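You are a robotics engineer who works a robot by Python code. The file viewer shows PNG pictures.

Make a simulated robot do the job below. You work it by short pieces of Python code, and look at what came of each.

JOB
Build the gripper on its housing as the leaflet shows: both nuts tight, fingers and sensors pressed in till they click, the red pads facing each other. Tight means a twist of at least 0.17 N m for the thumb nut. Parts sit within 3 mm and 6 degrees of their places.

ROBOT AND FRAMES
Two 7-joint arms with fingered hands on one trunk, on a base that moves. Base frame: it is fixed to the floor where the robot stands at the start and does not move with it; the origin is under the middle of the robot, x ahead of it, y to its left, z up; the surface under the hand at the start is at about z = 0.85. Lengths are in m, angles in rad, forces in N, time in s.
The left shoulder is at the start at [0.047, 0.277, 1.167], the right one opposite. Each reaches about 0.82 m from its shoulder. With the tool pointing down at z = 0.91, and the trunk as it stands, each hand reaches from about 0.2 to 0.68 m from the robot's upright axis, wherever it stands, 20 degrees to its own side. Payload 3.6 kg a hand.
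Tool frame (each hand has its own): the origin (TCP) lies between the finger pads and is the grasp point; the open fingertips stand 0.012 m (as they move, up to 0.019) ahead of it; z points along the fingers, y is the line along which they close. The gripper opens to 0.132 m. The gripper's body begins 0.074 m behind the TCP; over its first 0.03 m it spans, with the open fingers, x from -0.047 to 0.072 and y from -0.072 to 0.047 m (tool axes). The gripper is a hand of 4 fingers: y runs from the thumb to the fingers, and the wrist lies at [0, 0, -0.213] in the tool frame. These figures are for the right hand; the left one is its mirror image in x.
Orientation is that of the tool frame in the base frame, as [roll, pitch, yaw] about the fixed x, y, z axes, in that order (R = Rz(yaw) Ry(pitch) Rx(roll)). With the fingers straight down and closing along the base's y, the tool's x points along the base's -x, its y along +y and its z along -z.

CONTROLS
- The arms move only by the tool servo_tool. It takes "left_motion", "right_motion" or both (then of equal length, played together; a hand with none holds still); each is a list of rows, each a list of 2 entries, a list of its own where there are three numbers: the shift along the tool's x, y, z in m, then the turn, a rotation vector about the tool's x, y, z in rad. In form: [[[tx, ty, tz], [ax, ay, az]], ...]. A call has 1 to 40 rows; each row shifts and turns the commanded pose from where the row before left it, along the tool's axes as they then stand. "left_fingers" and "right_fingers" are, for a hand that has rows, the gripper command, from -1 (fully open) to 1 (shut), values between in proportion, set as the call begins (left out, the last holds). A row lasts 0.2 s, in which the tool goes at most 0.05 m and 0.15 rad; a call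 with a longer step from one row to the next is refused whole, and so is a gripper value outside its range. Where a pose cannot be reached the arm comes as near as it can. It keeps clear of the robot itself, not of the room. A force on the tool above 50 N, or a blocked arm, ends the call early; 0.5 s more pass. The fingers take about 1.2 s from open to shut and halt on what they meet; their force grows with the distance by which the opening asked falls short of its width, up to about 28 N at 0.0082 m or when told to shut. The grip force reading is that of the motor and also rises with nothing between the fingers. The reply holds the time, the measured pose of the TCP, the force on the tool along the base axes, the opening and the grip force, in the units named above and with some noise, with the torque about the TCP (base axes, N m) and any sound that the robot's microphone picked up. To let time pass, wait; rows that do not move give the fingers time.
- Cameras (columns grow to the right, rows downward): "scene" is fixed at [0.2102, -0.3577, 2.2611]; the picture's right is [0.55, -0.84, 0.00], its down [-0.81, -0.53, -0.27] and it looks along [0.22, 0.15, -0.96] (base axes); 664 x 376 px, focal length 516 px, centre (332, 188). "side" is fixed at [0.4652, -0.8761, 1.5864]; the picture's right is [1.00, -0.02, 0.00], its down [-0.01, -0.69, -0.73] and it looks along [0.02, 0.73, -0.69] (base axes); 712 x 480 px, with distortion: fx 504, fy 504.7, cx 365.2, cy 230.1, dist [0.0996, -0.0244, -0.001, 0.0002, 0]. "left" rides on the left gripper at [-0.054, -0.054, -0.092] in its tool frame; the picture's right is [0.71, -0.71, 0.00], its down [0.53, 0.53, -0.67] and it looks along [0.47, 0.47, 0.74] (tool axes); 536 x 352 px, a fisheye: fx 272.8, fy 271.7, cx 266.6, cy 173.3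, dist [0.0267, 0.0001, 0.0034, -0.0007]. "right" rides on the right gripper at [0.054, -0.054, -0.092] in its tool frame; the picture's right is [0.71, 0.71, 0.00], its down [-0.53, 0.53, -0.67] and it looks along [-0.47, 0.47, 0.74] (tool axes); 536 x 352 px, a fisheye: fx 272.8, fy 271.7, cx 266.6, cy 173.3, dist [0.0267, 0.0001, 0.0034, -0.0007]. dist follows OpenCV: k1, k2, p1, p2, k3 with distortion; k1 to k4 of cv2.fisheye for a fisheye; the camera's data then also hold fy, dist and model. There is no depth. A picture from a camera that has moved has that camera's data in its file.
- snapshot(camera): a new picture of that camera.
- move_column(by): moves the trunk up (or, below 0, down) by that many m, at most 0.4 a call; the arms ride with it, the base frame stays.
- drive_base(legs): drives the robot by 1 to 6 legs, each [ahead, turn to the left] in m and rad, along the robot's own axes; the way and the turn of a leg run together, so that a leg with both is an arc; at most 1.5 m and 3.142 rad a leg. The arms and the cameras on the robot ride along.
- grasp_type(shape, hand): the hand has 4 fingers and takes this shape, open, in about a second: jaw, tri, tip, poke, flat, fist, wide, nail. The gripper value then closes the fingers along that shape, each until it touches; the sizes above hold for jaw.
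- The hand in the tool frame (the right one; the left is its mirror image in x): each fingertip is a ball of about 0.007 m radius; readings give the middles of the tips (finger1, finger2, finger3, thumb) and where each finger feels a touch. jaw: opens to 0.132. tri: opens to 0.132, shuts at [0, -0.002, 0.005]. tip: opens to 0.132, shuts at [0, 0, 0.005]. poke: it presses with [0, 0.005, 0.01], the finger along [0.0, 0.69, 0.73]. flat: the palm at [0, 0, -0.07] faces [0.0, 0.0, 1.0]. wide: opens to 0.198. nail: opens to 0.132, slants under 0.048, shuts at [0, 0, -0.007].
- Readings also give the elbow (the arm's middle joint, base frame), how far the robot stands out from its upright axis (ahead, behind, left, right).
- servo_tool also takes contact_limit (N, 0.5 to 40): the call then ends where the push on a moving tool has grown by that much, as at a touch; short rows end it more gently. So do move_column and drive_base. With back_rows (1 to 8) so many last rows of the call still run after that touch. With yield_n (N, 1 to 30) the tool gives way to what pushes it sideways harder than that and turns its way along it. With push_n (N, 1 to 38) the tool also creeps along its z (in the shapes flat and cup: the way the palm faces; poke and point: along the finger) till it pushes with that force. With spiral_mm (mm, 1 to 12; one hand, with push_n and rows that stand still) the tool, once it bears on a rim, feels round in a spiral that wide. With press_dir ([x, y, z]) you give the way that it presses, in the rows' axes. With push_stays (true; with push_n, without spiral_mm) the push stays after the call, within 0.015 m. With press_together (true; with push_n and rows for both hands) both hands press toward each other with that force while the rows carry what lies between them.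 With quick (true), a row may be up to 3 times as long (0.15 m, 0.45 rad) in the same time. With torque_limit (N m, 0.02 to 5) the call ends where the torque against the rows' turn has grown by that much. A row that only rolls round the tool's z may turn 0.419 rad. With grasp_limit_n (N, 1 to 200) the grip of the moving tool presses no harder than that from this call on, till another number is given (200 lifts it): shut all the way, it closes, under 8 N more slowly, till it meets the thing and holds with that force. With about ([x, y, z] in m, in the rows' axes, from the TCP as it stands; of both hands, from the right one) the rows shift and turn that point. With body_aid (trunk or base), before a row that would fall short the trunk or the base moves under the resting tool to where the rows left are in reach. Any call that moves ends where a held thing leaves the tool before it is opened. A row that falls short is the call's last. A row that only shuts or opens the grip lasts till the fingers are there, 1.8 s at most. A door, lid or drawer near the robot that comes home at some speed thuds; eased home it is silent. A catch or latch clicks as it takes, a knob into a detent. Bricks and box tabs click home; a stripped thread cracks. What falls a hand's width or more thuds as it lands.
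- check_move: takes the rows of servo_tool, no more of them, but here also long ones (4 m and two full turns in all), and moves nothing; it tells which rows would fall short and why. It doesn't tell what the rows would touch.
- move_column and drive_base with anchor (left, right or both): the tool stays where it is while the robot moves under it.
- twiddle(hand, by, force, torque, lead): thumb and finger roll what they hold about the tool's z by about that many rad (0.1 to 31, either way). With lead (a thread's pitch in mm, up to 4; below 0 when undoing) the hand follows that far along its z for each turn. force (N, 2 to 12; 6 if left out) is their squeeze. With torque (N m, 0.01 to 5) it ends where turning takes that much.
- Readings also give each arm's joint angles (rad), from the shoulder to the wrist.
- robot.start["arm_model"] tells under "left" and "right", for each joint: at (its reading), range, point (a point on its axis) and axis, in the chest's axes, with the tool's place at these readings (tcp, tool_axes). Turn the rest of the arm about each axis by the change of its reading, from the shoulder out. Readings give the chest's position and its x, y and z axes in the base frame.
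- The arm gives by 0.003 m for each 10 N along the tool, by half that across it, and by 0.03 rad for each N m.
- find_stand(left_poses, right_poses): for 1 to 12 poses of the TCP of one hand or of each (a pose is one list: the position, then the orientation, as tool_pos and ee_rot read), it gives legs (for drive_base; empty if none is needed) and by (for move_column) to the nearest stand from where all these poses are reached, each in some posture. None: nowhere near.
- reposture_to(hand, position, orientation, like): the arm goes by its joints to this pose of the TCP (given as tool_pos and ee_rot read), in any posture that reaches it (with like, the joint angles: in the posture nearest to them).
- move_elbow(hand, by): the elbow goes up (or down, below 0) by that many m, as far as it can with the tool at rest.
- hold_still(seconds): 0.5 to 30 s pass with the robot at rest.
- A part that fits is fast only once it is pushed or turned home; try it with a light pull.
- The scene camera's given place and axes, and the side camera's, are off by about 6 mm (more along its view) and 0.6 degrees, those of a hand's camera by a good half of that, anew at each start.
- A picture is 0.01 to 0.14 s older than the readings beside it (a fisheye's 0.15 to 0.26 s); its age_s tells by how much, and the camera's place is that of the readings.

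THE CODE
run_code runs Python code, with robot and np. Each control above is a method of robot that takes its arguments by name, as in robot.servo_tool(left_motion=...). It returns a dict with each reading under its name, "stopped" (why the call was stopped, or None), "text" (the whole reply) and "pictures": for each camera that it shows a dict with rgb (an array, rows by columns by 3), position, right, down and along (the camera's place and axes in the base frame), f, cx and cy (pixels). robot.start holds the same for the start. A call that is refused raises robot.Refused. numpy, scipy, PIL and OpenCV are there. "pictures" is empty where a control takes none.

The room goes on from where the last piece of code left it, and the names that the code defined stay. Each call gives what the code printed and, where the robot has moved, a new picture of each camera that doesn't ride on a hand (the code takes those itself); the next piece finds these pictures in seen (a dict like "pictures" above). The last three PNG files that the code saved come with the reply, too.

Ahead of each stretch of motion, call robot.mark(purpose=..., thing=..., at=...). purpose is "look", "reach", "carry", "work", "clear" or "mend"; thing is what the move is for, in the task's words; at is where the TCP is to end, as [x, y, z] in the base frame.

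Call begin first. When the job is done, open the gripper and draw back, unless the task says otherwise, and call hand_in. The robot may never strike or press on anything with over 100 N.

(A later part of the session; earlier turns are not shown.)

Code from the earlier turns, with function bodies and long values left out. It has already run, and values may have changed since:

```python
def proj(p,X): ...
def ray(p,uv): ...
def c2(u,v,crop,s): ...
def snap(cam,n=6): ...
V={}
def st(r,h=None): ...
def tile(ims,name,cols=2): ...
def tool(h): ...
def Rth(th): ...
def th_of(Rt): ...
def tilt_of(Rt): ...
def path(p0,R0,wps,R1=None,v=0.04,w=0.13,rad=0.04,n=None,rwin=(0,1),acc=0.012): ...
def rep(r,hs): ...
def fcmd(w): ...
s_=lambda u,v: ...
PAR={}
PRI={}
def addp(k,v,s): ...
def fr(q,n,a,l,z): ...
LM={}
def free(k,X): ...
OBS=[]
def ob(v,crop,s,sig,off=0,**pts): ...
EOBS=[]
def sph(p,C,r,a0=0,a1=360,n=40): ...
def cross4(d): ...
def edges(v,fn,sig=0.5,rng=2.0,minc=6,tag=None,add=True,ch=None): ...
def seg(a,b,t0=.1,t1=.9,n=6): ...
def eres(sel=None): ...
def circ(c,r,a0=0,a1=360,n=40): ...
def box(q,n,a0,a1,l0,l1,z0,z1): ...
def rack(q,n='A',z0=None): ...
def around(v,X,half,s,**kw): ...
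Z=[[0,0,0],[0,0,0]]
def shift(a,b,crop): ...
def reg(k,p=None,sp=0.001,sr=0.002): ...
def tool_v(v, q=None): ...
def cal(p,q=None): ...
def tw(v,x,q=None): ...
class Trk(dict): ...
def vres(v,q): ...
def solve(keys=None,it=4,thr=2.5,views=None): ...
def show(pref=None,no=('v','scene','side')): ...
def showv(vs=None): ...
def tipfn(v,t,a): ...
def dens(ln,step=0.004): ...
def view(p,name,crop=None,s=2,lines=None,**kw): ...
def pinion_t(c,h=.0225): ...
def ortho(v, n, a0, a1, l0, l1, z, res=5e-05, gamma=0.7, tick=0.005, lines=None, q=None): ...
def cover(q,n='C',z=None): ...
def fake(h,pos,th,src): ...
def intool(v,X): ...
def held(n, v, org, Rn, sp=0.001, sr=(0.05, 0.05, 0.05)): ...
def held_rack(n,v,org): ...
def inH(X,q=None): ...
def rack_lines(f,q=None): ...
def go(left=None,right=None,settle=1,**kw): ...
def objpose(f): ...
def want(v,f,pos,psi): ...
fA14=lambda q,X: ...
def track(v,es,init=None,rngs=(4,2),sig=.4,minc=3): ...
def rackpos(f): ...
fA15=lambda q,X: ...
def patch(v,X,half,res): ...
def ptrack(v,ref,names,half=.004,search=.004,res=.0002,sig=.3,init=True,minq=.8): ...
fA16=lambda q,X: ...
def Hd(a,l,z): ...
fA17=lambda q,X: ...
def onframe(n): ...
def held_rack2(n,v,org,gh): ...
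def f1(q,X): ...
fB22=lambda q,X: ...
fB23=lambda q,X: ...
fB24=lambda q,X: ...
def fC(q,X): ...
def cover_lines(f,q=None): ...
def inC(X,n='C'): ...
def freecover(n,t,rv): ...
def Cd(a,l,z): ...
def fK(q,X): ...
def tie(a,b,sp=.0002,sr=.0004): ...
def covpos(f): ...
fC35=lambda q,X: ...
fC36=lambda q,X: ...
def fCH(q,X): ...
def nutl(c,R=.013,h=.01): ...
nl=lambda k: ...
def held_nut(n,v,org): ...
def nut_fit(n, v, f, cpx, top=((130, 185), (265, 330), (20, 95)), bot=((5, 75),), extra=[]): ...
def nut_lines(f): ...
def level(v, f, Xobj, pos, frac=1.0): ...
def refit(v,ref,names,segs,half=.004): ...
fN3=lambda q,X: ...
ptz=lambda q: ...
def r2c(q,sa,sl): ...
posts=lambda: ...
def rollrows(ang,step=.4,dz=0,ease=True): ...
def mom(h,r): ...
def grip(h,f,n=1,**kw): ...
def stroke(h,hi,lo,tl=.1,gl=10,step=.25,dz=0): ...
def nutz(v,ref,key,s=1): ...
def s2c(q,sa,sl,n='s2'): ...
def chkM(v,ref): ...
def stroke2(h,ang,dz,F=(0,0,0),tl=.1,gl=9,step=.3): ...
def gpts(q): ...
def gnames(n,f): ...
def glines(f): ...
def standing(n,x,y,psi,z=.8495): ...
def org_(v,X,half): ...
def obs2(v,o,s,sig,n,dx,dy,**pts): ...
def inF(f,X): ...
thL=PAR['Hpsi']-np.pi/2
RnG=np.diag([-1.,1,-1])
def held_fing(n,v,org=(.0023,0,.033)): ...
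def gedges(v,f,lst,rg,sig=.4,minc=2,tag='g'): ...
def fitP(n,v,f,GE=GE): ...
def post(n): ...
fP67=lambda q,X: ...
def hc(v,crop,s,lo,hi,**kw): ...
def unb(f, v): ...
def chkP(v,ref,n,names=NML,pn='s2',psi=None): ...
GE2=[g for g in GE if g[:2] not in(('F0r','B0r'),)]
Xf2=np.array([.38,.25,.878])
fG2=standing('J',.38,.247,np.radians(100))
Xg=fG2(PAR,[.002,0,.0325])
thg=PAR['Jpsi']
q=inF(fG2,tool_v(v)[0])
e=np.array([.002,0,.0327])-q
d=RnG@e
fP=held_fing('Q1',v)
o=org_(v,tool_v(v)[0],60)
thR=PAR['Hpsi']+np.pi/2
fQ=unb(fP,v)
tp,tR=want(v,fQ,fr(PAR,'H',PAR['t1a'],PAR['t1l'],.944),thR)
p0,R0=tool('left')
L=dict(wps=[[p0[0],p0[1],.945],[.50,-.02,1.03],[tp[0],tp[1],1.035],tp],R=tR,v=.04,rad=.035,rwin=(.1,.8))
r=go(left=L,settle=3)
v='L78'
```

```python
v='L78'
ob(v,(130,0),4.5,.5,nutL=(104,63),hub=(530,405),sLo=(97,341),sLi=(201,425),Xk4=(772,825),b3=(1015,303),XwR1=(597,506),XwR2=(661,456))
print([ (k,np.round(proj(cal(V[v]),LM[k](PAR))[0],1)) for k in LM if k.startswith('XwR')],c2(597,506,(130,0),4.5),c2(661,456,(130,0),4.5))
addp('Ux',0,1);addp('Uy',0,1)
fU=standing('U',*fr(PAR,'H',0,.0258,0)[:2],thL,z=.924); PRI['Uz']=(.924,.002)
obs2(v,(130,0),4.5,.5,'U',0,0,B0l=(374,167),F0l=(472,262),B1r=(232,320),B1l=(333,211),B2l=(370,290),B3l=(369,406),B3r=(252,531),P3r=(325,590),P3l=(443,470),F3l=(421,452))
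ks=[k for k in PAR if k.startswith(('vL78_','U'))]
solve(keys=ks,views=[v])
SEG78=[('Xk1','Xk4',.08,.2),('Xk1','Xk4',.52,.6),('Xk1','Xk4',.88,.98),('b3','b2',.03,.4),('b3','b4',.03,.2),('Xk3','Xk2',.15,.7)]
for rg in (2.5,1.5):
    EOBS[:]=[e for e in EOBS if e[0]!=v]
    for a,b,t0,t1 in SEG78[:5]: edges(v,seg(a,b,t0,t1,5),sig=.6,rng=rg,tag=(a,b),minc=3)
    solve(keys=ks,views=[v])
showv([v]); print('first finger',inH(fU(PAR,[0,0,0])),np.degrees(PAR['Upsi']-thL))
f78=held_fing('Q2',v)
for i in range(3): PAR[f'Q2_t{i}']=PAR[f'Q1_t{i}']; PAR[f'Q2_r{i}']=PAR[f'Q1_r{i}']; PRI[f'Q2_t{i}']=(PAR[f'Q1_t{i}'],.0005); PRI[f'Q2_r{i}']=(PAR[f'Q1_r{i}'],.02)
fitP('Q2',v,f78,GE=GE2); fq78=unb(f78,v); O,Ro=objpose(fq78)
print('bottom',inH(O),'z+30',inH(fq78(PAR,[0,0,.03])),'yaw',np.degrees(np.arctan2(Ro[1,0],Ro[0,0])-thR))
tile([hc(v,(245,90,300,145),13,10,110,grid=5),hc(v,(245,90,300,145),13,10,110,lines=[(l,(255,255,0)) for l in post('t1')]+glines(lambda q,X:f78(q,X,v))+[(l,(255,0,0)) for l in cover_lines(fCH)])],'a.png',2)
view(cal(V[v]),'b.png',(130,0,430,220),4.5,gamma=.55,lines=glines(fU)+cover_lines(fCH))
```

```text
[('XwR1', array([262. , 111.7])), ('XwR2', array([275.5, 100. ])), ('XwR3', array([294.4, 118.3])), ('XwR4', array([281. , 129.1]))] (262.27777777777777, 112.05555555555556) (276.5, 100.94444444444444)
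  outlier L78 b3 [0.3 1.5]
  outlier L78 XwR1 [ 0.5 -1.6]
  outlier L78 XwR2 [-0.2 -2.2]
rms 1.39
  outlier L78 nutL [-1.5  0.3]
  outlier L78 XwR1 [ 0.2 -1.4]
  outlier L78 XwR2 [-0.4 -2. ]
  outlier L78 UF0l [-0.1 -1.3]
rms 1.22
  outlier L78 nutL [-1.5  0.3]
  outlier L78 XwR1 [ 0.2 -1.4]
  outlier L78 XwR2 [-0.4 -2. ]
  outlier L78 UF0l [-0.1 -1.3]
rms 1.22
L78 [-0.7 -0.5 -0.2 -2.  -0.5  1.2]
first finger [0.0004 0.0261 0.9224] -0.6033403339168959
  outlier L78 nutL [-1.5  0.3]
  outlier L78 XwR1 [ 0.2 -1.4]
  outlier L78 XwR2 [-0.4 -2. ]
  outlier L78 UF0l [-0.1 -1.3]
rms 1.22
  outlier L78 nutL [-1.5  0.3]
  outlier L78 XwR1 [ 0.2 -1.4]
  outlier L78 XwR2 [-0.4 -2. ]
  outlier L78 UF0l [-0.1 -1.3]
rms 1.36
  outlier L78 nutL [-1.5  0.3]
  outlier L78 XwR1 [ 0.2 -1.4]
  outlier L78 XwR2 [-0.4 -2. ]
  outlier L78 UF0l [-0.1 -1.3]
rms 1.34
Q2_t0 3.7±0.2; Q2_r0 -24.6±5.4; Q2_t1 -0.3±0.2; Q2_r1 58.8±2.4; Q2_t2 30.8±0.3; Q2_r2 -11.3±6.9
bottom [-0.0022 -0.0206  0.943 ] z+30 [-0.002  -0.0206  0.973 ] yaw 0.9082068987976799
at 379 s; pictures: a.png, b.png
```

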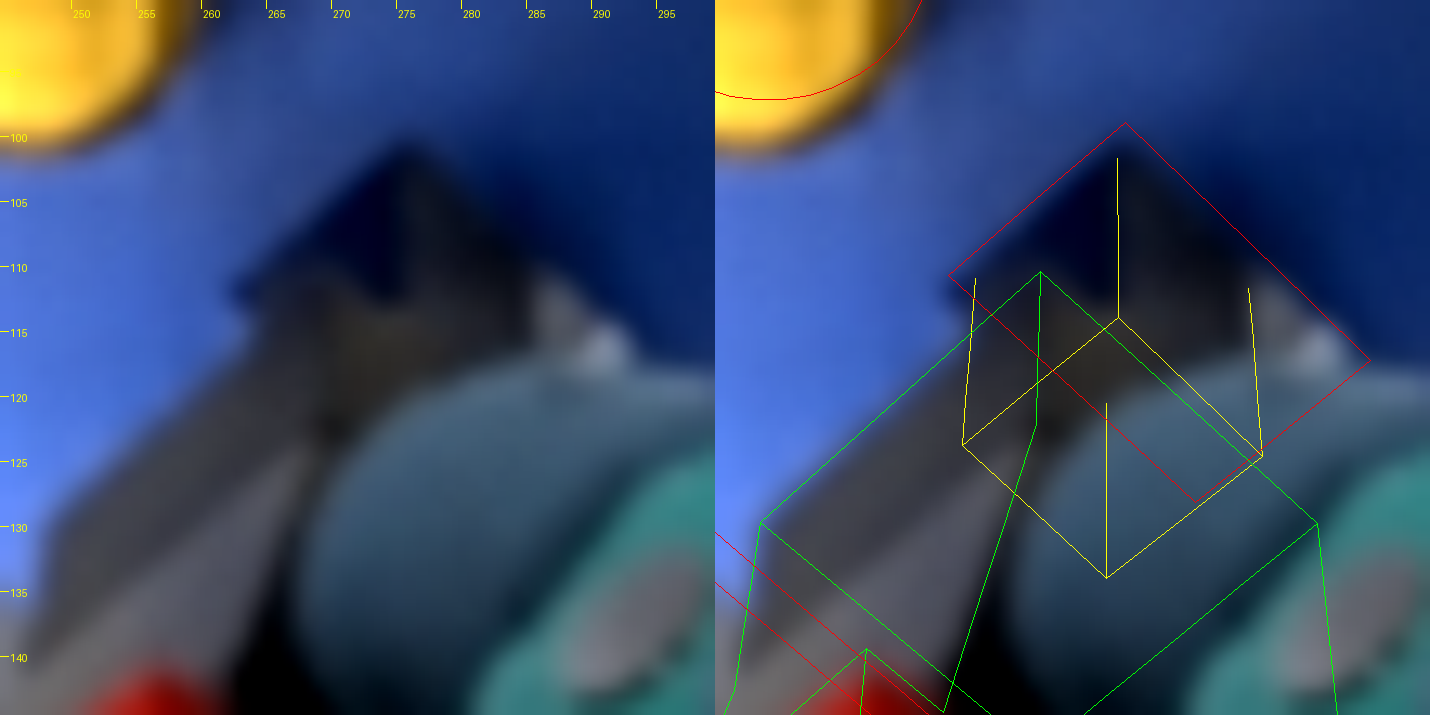

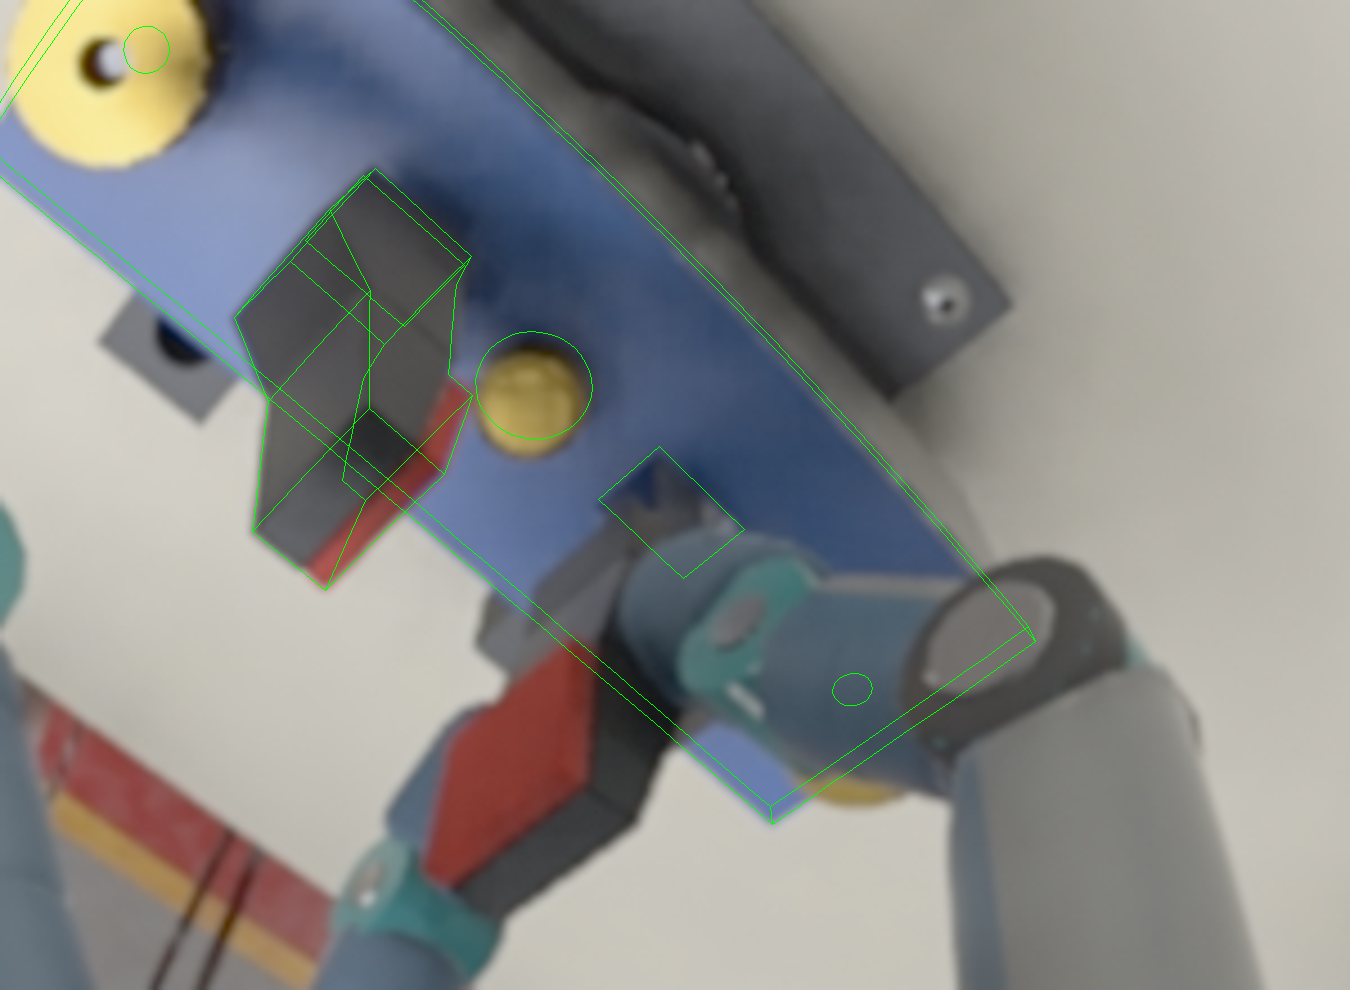

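```python
tp,tR=want('L78',fq78,fr(PAR,'H',-.0002,-.0228,.938),thR+np.radians(.3))
robot.mark(purpose='carry',thing='second finger',at=[float(x) for x in tp])
r=go(left=dict(wps=[tp],R=tR,view='L78',v=.003,w=.015),settle=3,contact_limit=2.5)
reg('L79',snap('left',8),sp=.0015,sr=.003)
NMR=['nutL','hub','sLo','sLi','Xk4','b3','UB0l','UB1r','UB3r','UP3r','UB3l']
PN='Q2'; f79,fq79=chkP('L79','L78','Q3',names=NMR,pn='t1',psi=thR)
```

```text
t 380.1 stopped: None
   ["left joints allow a turn about the tool's z of: [4.712, -1.571]"]
   left [ 0.5709 -0.2375  0.9714] th 106.19 tilt [0.0007 0.0632] F [0.0, 0.3, -0.5] M [0.01, 0.03, -0.02] w 0.0149 g 12.4
  outlier L79 hub [0.4 0.9]
  outlier L79 UB3r [-0.2 -0.8]
  outlier L79 UB3l [-0.8  0.5]
rms 1.26
  outlier L79 UB3r [-0.2 -0.8]
  outlier L79 UB3l [-0.9  0.5]
rms 1.24
['nutL 0.99 (0.0,-0.1)', 'hub 0.89 (0.0,0.5)', 'sLo 1.00 (0.1,0.0)', 'sLi 1.00 (-0.0,-0.1)', 'Xk4 1.00 (-0.1,-0.1)', 'b3 1.00 (-0.0,-0.2)', 'UB0l 1.00 (-0.2,0.1)', 'UB1r 0.97 (0.2,0.2)', 'UB3r 0.99 (-0.1,-0.3)', 'UP3r 1.00 (-0.2,0.0)', 'UB3l 0.87 (0.4,0.0)']
L79 [-1.4 -0.1 -1.1 -0.3 -2.7  3.5]
  outlier L79 UB3r [-0.2 -0.8]
  outlier L79 UB3l [-0.9  0.5]
rms 1.24
  outlier L79 UB3r [-0.2 -0.8]
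  outlier L79 UB3l [-0.9  0.5]
rms 1.56
  outlier L79 UB3r [-0.2 -0.8]
  outlier L79 UB3l [-0.9  0.5]
rms 1.34
Q3_t0 3.6±0.2; Q3_r0 -22.3±5.3; Q3_t1 -0.4±0.2; Q3_r1 53.7±2.5; Q3_t2 30.8±0.3; Q3_r2 -19.5±7.0
bottom [ 0.0014 -0.0237  0.9381] z+30 [ 0.0015 -0.0238  0.9681] yaw 0.8771942825953953
at 380 s; pictures: scene, side, a.png
```

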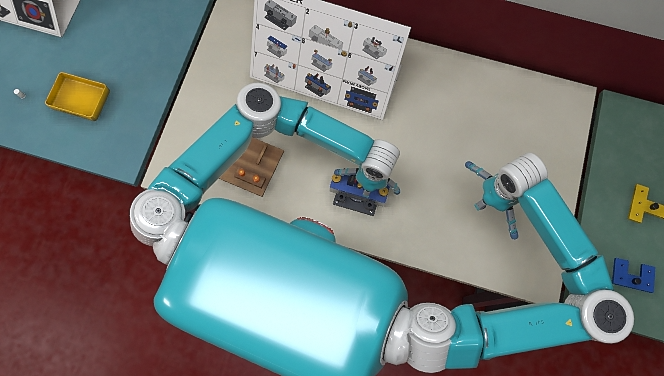

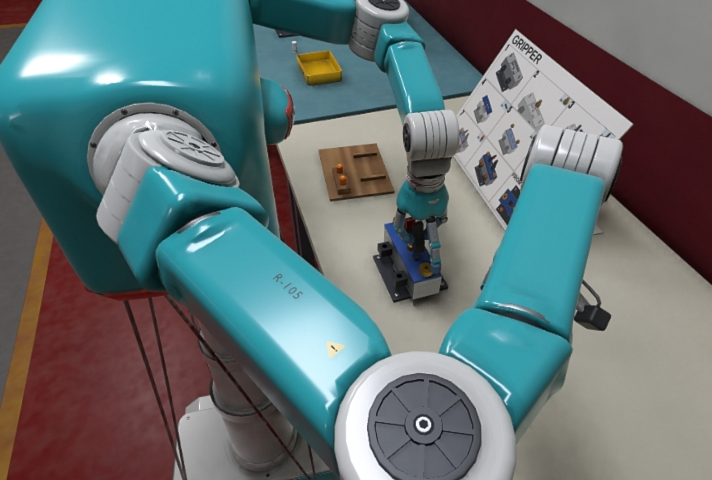

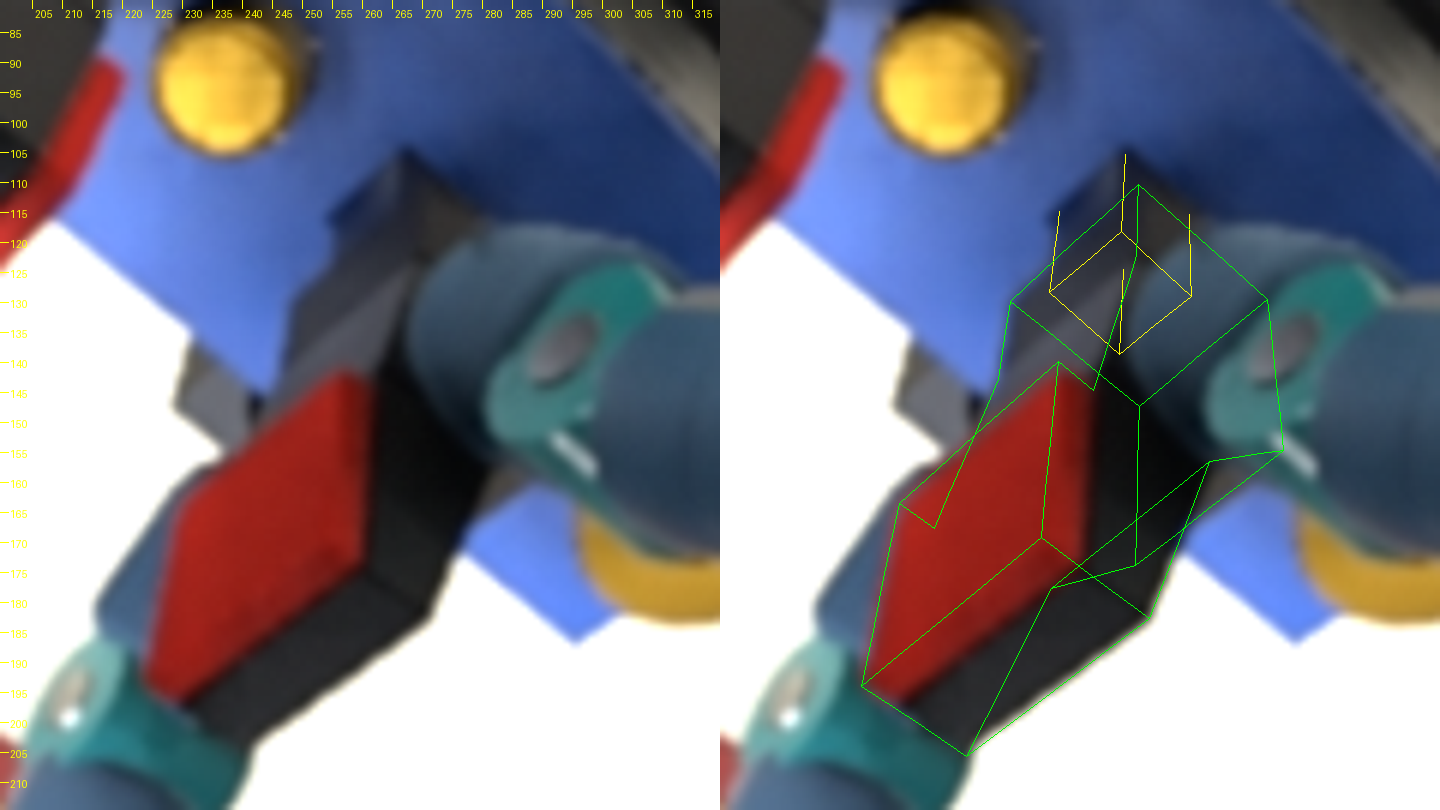

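```python
p0,R0=tool_v('L79'); d=Hd(-.0016,.0009,0)
robot.mark(purpose='carry',thing='second finger',at=[float(x) for x in p0+d+[0,0,-.013]])
r=go(left=dict(wps=[d+[0,0,-.0005],d+[0,0,-.016]],rel=True,view='L79',v=.001,rad=.0005),settle=3,contact_limit=3)
h=robot.hold_still(seconds=.5); print(h['left_mean force'],h.get('left_touch'))
reg('L80',snap('left',8),sp=.0015,sr=.003)
NMR=['nutL','hub','sLo','sLi','Xk4','b3','UB0l','UP3r']
PN='Q3'; f80,fq80=chkP('L80','L79','Q4',names=NMR,pn='t1',psi=thR)
```

```text
t 384.8 stopped: stopped in row 21 (left hand): the force on the tool changed by as much as was asked; the commanded pose now lies on the row's line, as far along as the tool got
   ["left joints allow a turn about the tool's z of: [4.712, -1.571]", "stopped in row 21 (left hand): the force on the tool changed by as much as was asked; the commanded pose now lies on the row's line, as far along as the tool got"]
   left [ 0.5681 -0.2404  0.9565] th 106.32 tilt [0.0014 0.0638] F [0.4, 0.8, 2.5] M [-0.02, 0.01, 0.02] w 0.015 g 12.1
[0.59, 0.31, 2.61] [None, [-0.0002, 0.0077, 0.0045], None, [-0.0003, -0.0091, 0.0036]]
  outlier L80 sLi [0.8 0.3]
rms 0.98
  outlier L80 sLi [0.9 0.3]
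rms 0.94
['nutL 0.96 (0.1,-0.1)', 'hub 0.92 (0.2,-0.1)', 'sLo 1.00 (-0.1,-0.1)', 'sLi 0.95 (-0.4,0.5)', 'Xk4 1.00 (-0.1,-0.1)', 'b3 1.00 (-0.0,0.1)', 'UB0l 0.97 (0.0,-0.0)', 'UP3r 1.00 (-0.0,0.0)']
L80 [-0.9  1.1 -0.9 -1.3 -1.8  1.7]
  outlier L80 sLi [0.9 0.3]
rms 0.94
  outlier L80 sLi [0.9 0.3]
rms 1.47
  outlier L80 sLi [0.9 0.3]
rms 1.16
Q4_t0 3.6±0.2; Q4_r0 -14.5±5.3; Q4_t1 -0.5±0.2; Q4_r1 49.1±2.5; Q4_t2 30.6±0.3; Q4_r2 -19.0±6.9
bottom [-0.0011 -0.0245  0.9236] z+30 [-0.0013 -0.0248  0.9536] yaw 0.8810976790742205
at 385 s; pictures: scene, side, a.png
```

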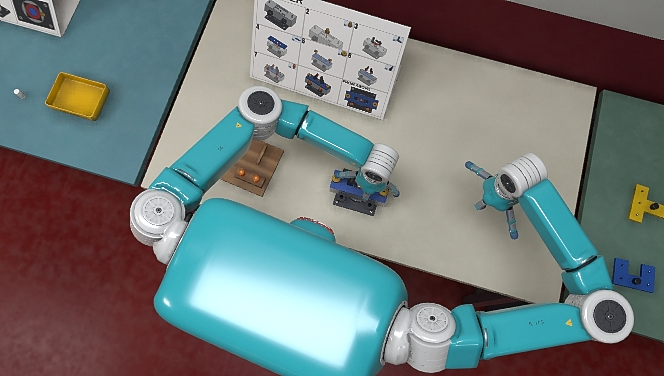

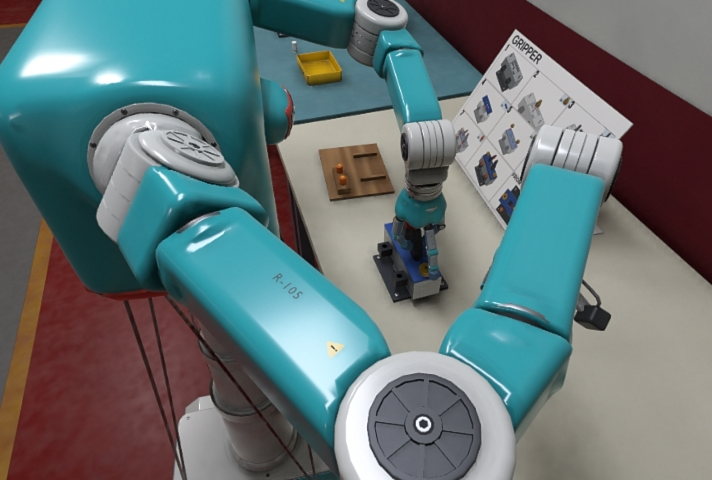

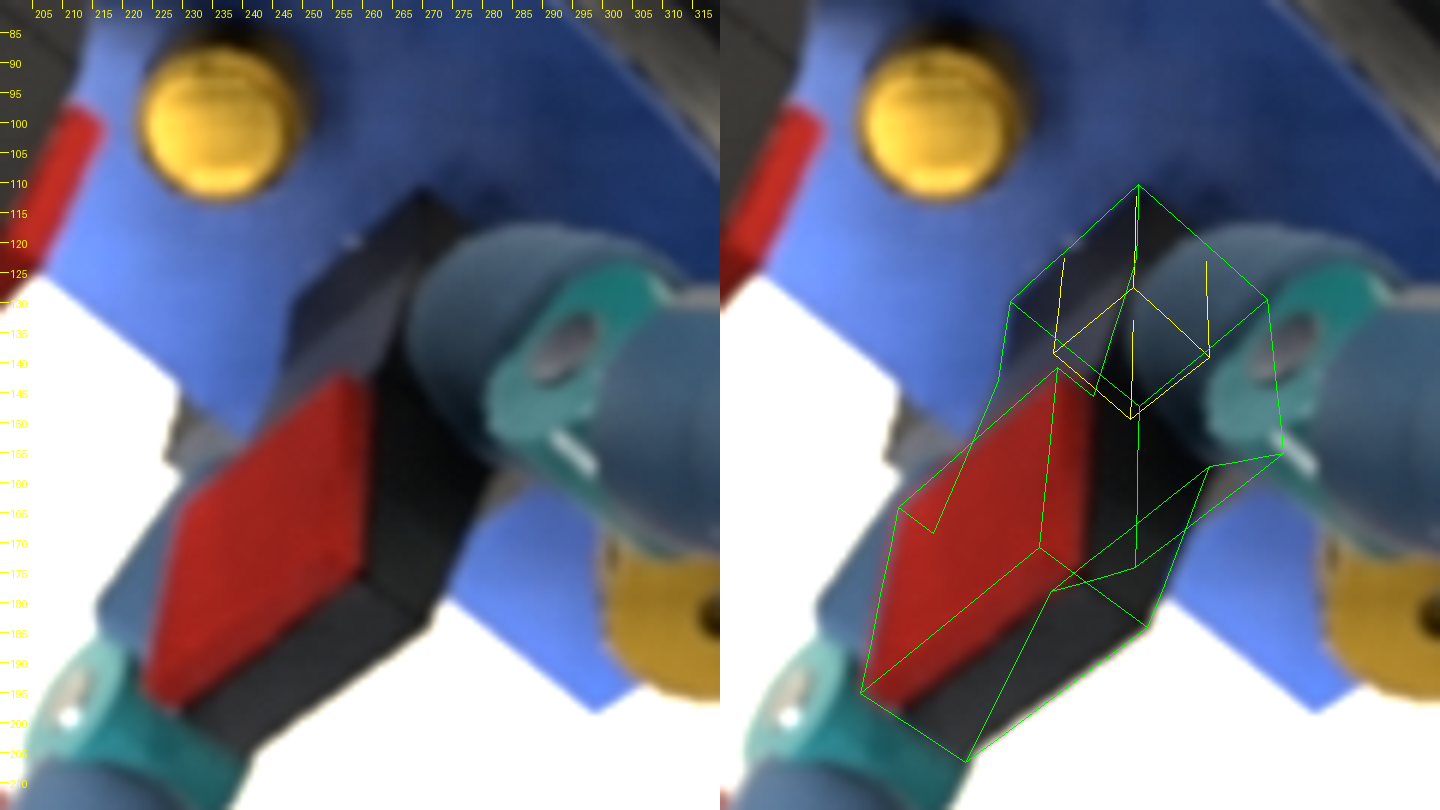

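```python
p0,R0=tool('left')
robot.mark(purpose='work',thing='second finger',at=[float(x) for x in p0+[0,0,-.003]])
r=grip('left',fcmd(.003),2,grasp_limit_n=20)
d=R0.T@np.array([0,0,-.001])
r=robot.servo_tool(left_motion=[[d.tolist(),[0,0,0]]]*13,contact_limit=16); rep(r,['left']); print(r['left_fingertips'],r.get('left_touch'))
```

```text
t 385.9 stopped: None
   ["left joints allow a turn about the tool's z of: [4.712, -1.571]"]
   left [ 0.568  -0.2403  0.9563] th 106.34 tilt [0.001  0.0638] F [0.4, 0.0, 1.8] M [-0.01, 0.0, 0.0] w 0.015 g 20.3
   tips [[-0.0853, -0.0001, -0.0001], [-0.0003, 0.0127, 0.0036], [0.0762, -0.0003, 0.0037], [-0.0003, -0.0106, 0.0043]] {'left_touch': [None, [0.0003, 0.0089, 0.0042], None, [0.0002, -0.008, 0.0039]]}
t 388.8 stopped: stopped in row 12 (left hand): the force on the tool changed by as much as was asked; the commanded pose now lies on the row's line, as far along as the tool got
   ["left joints allow a turn about the tool's z of: [4.712, -1.571]", 'heard: snap', "stopped in row 12 (left hand): the force on the tool changed by as much as was asked; the commanded pose now lies on the row's line, as far along as the tool got"]
   left [ 0.5688 -0.2397  0.9542] th 106.32 tilt [0.0028 0.0641] F [1.2, 1.4, 5.2] M [-0.01, -0.01, -0.04] w 0.0155 g 20.1
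[[-0.0853, -0.0001, -0.0001], [-0.0003, 0.0127, 0.0036], [0.0754, 0.0, 0.0032], [-0.0003, -0.0106, 0.0043]] [None, [-0.0002, 0.0096, 0.0041], None, [0.0006, -0.0083, 0.004]]
at 389 s; pictures: scene, side
```

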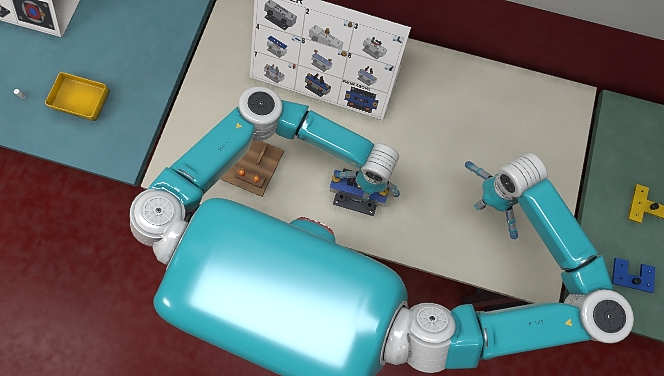

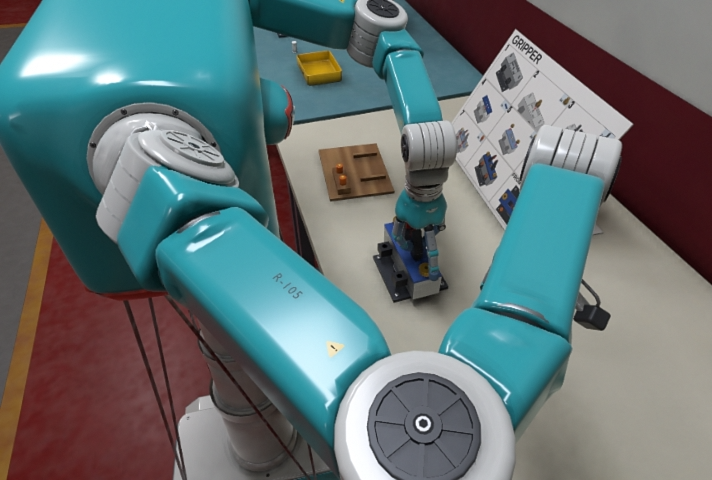

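```python
p0,R0=tool('left'); d=R0.T@np.array([0,0,.00075])
r=robot.servo_tool(left_motion=[[d.tolist(),[0,0,0]]]*7+[Z]*4); rep(r,['left']); print(r.get('left_mean force'),r.get('left_touch'))
reg('L81',snap('left',8),sp=.0015,sr=.003)
NMR=['nutL','hub','sLo','Xk4','b3']
PN='Q4'; f81,fq81=chkP('L81','L80','Q5',names=NMR,pn='t1',psi=thR)
view(cal(V['L81']),'b.png',(130,0,430,220),4.5,gamma=.55,lines=glines(fU)+cover_lines(fCH))
```

```text
t 391.1 stopped: None
   ["left joints allow a turn about the tool's z of: [4.712, -1.571]"]
   left [ 0.5679 -0.2385  0.9565] th 106.24 tilt [-0.0005  0.0651] F [0.3, 1.2, -5.0] M [0.0, 0.03, 0.03] w 0.0151 g 19.9
[0.83, 0.77, -4.72] [None, [0.0005, 0.0093, 0.0049], None, [-0.0003, -0.0069, 0.0042]]
rms 0.83
rms 0.80
['nutL 1.00 (0.1,0.0)', 'hub 0.92 (-0.2,-0.3)', 'sLo 1.00 (-0.0,0.1)', 'Xk4 1.00 (-0.0,0.0)', 'b3 1.00 (-0.0,0.1)']
L81 [ 0.2 -0.1 -1.1 -1.5 -0.8  2.8]
rms 0.80
rms 0.86
rms 0.86
Q5_t0 3.6±0.2; Q5_r0 -18.5±5.5; Q5_t1 -0.2±0.2; Q5_r1 53.1±2.6; Q5_t2 30.6±0.3; Q5_r2 -20.5±6.9
bottom [-0.0004 -0.0241  0.9233] z+30 [-0.0004 -0.0243  0.9533] yaw 0.9461159942541019
at 391 s; pictures: scene, side, a.png, b.png
```

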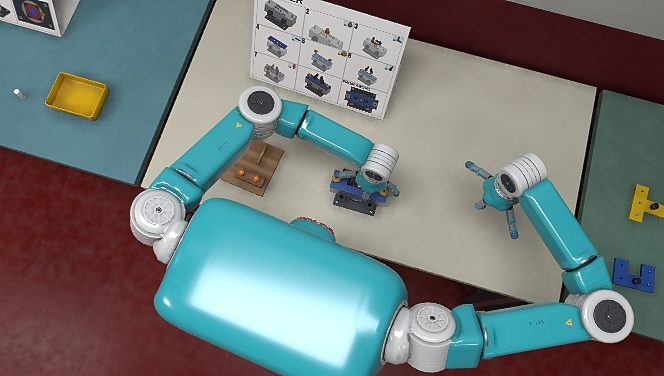

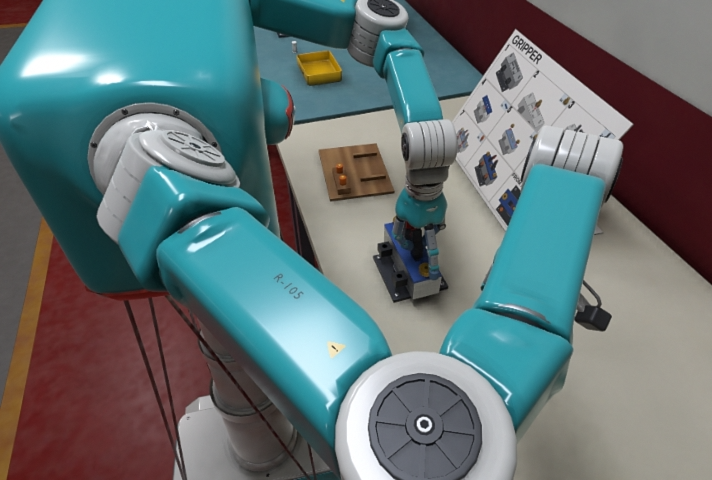

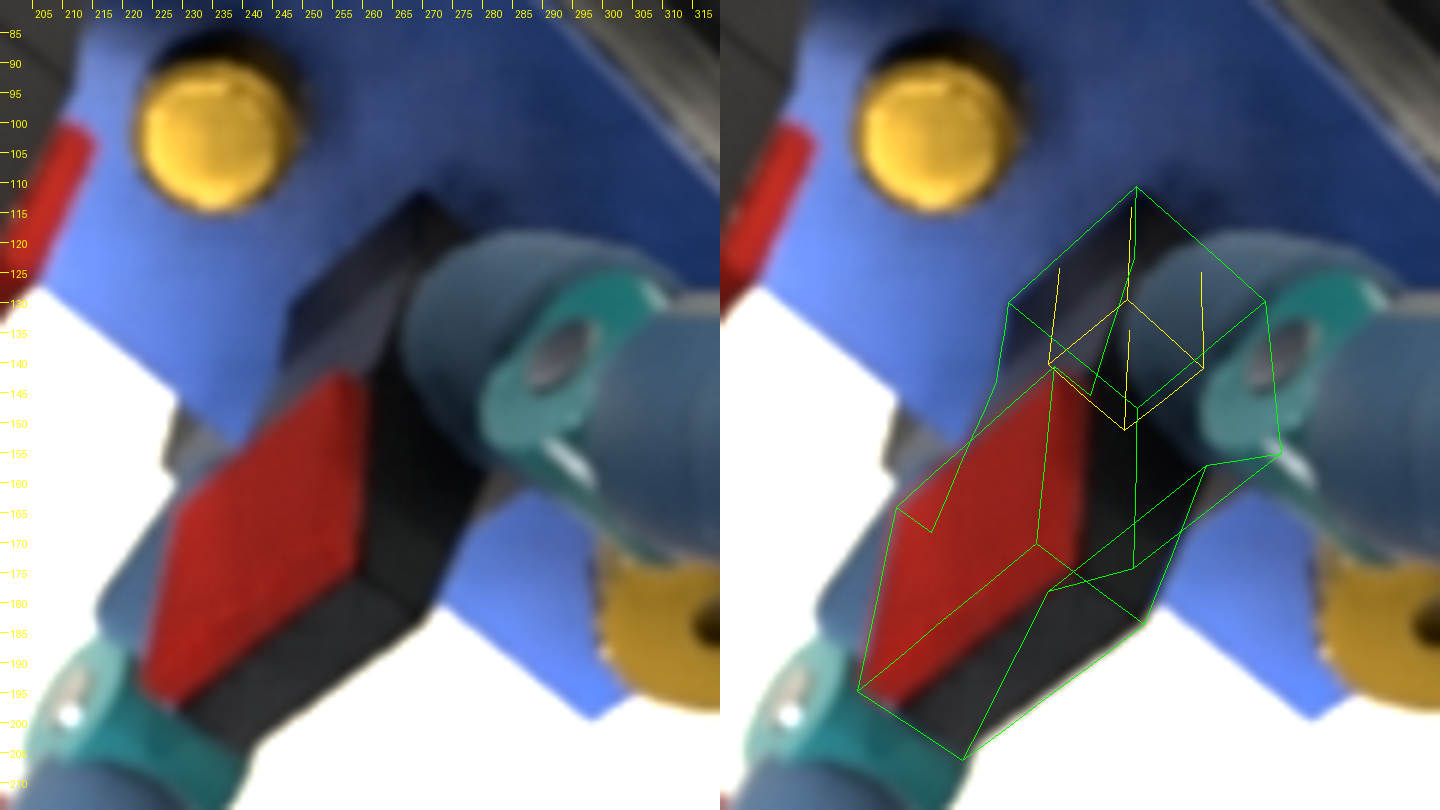

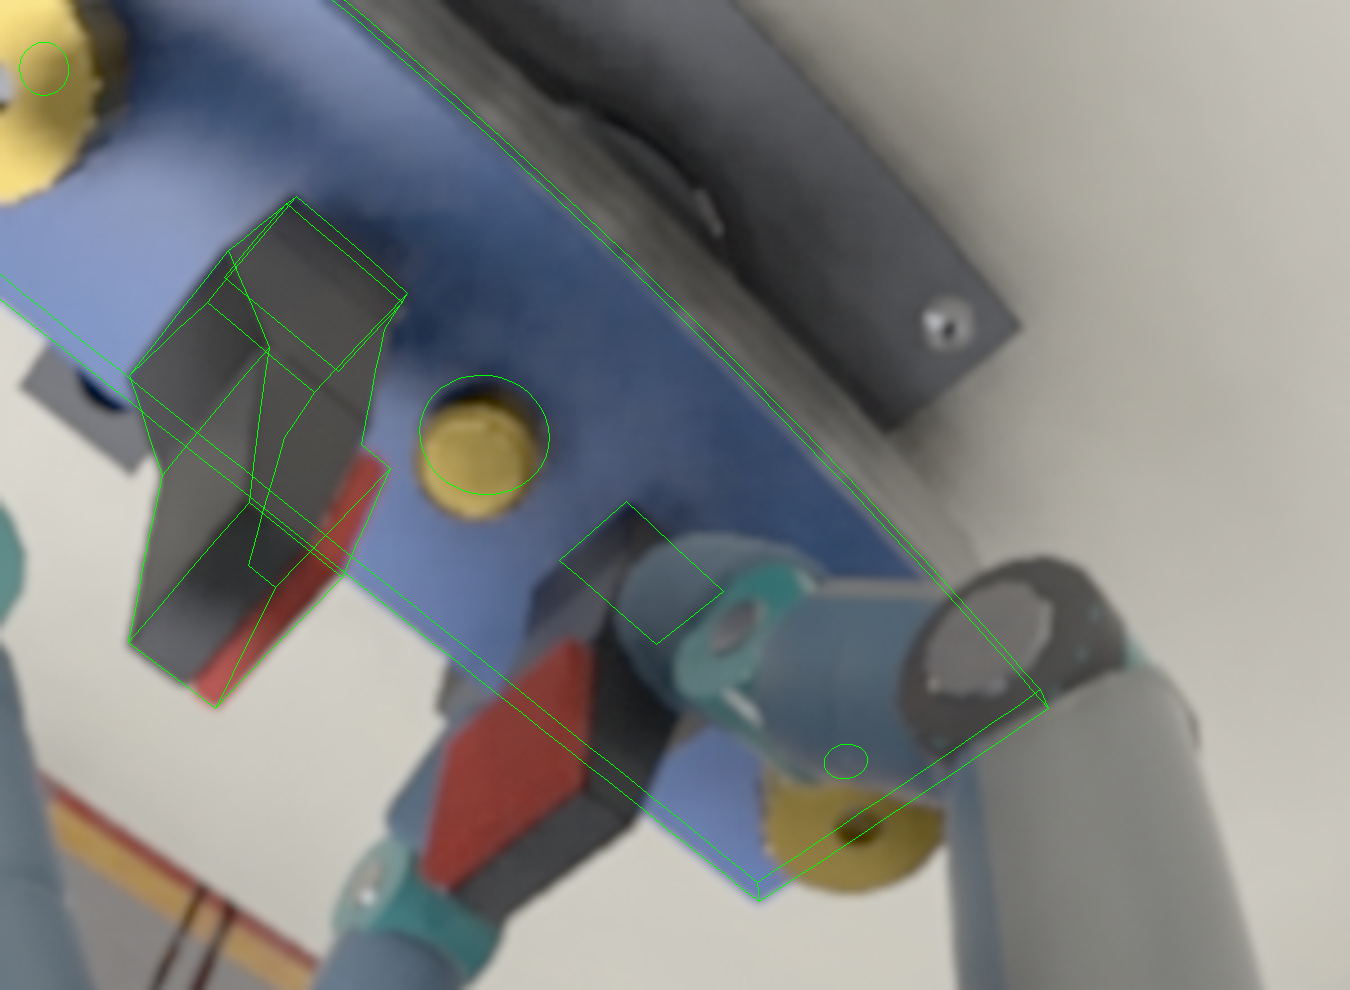

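```python
p0,R0=tool_v('L81'); d1=Hd(0,0,-.0028); d2=d1+Hd(0,-.0026,0)
robot.mark(purpose='mend',thing='racks',at=[float(x) for x in p0+d2])
r=go(left=dict(wps=[d1,d2],rel=True,view='L81',v=.0012,rad=.001),settle=4,contact_limit=12); print(r.get('left_mean force'))
reg('L82',snap('left',8),sp=.0015,sr=.003)
PN='Q5'; f82,fq82=chkP('L82','L81','Q6',names=NMR,pn='t1',psi=thR)
view(cal(V['L82']),'b.png',(130,0,430,220),4.5,gamma=.55,lines=glines(fU)+cover_lines(fCH))
```

```text
t 393.5 stopped: None
   ["left joints allow a turn about the tool's z of: [4.712, -1.571]"]
   left [ 0.5695 -0.2404  0.9544] th 106.28 tilt [0.0024 0.065 ] F [0.8, 1.3, 1.5] M [-0.02, 0.05, 0.03] w 0.0151 g 20.0
[-0.03, 0.44, 1.5]
rms 0.39
rms 0.38
['nutL 0.99 (-0.0,0.1)', 'hub 0.92 (0.0,-0.1)', 'sLo 1.00 (0.1,0.1)', 'Xk4 1.00 (0.1,0.0)', 'b3 0.99 (-0.1,-0.0)']
L82 [-0.9 -0.9 -0.3 -1.4 -0.   1.6]
rms 0.38
rms 1.49
rms 1.03
Q6_t0 3.7±0.2; Q6_r0 -14.2±5.4; Q6_t1 -0.2±0.2; Q6_r1 53.6±2.5; Q6_t2 30.3±0.3; Q6_r2 -19.0±6.8
bottom [-0.0007 -0.027   0.9224] z+30 [-0.0009 -0.0272  0.9524] yaw 0.8231166946418371
at 394 s; pictures: scene, side, a.png, b.png
```

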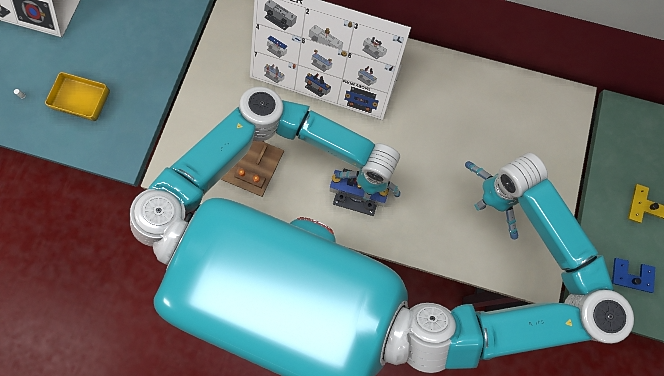

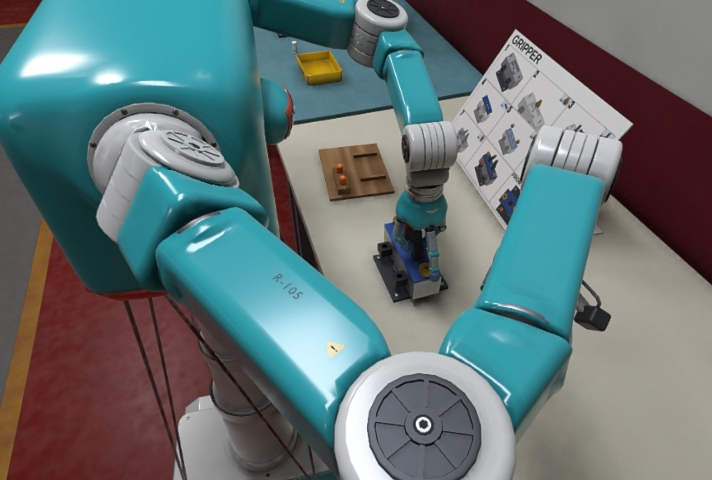

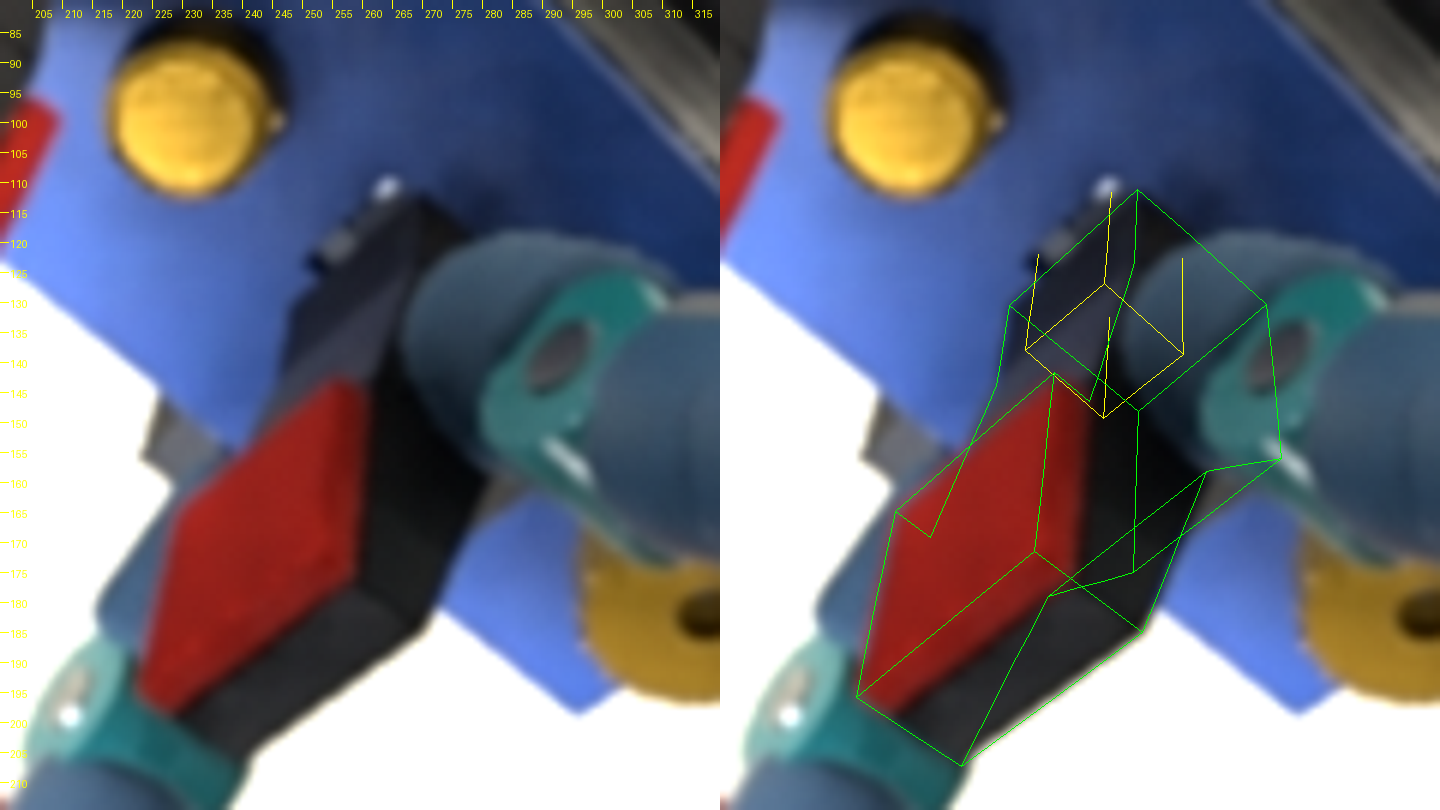

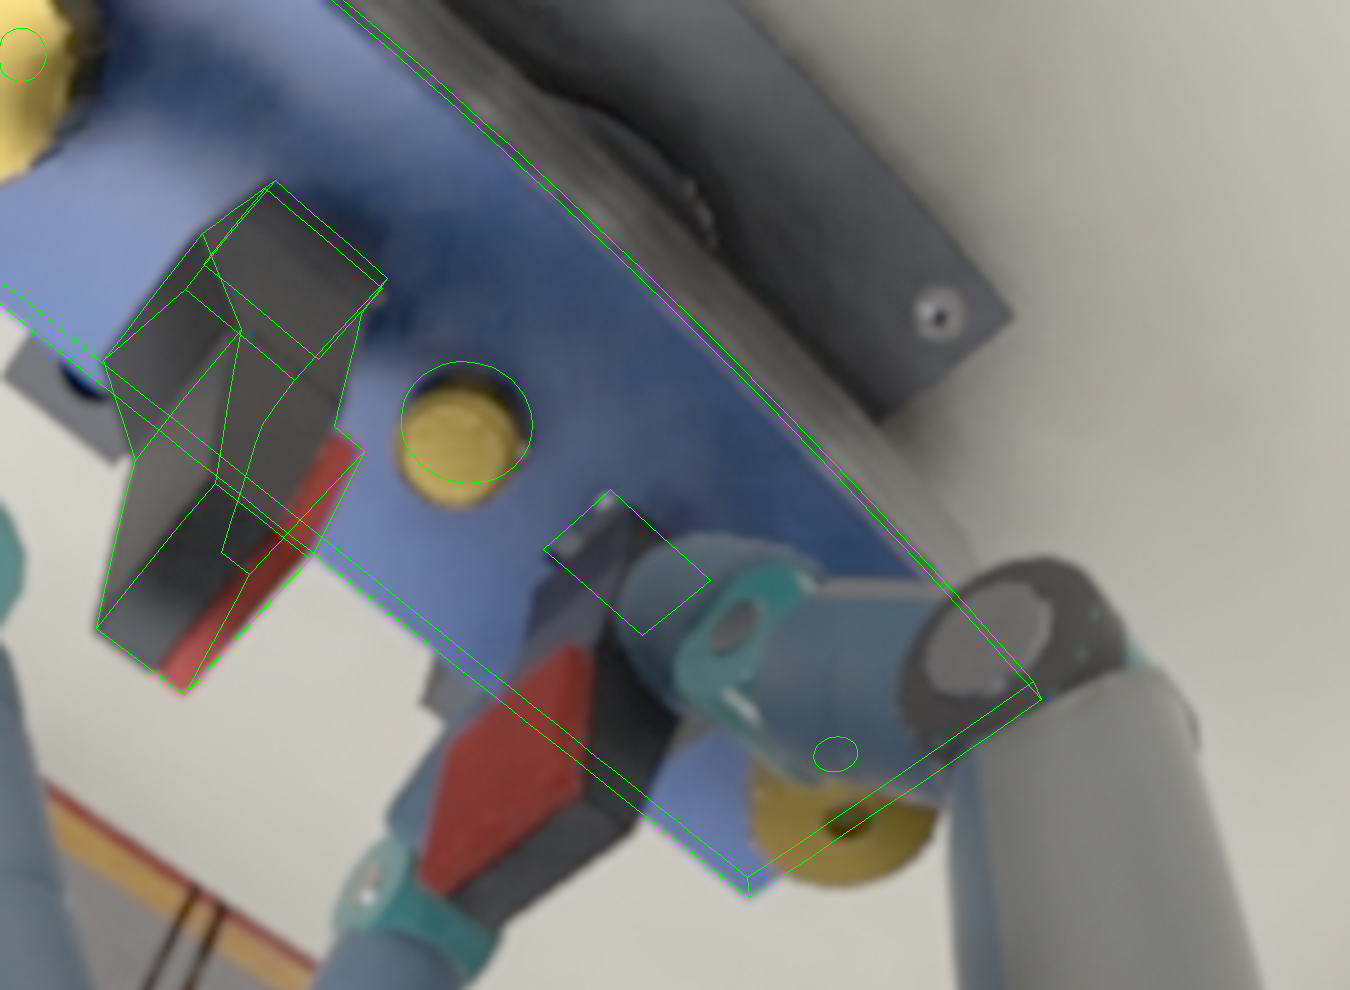

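```python
def toolplane(v,uv,ax,val):
    p=cal(V[v]); pt,Rt=tool_v(v); o=(p['position']-pt)@Rt; d=np.ravel(ray(p,np.array(uv,float)))@Rt
    return o+d*(val-o[ax])/d[ax]
view(cal(V['L48']),'a.png',None,2.5,gamma=.7,grid=20)
Xs1=LM['sens1'](PAR); c=[]
for v in V:
    if V[v]['cam']=='left':
        p=cal(V[v]); uv=proj(p,Xs1)[0]; d=np.linalg.norm(p['position']-Xs1)
        if 0<uv[0]<536 and 0<uv[1]<300 and d<.3: c.append((v,np.round(uv),round(d,3)))
print(c)
tile([view(cal(V['L56']),None,(386,10,536,130),5,gamma=.8,grid=10),view(cal(V['L58']),None,(386,10,536,160),5,gamma=.8,grid=10)],'b.png',2)
```

```text
[('L4', array([395., 271.]), np.float64(0.269)), ('L11', array([419.,  99.]), np.float64(0.146)), ('L25', array([417., 101.]), np.float64(0.146)), ('L26', array([459., 144.]), np.float64(0.117)), ('L27', array([464., 145.]), np.float64(0.116)), ('L28', array([464., 145.]), np.float64(0.116)), ('L29', array([467., 144.]), np.float64(0.119)), ('L30', array([450., 152.]), np.float64(0.117)), ('L31', array([451., 147.]), np.float64(0.116)), ('L32', array([451., 146.]), np.float64(0.116)), ('L33', array([438., 130.]), np.float64(0.124)), ('L38', array([337., 169.]), np.float64(0.142)), ('L39', array([352., 219.]), np.float64(0.121)), ('L40', array([351., 222.]), np.float64(0.12)), ('L41', array([351., 222.]), np.float64(0.12)), ('L56', array([463.,  93.]), np.float64(0.137)), ('L57', array([500., 120.]), np.float64(0.118)), ('L58', array([498., 120.]), np.float64(0.117)), ('L75', array([367., 260.]), np.float64(0.269))]
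at 394 s; pictures: a.png, b.png
```

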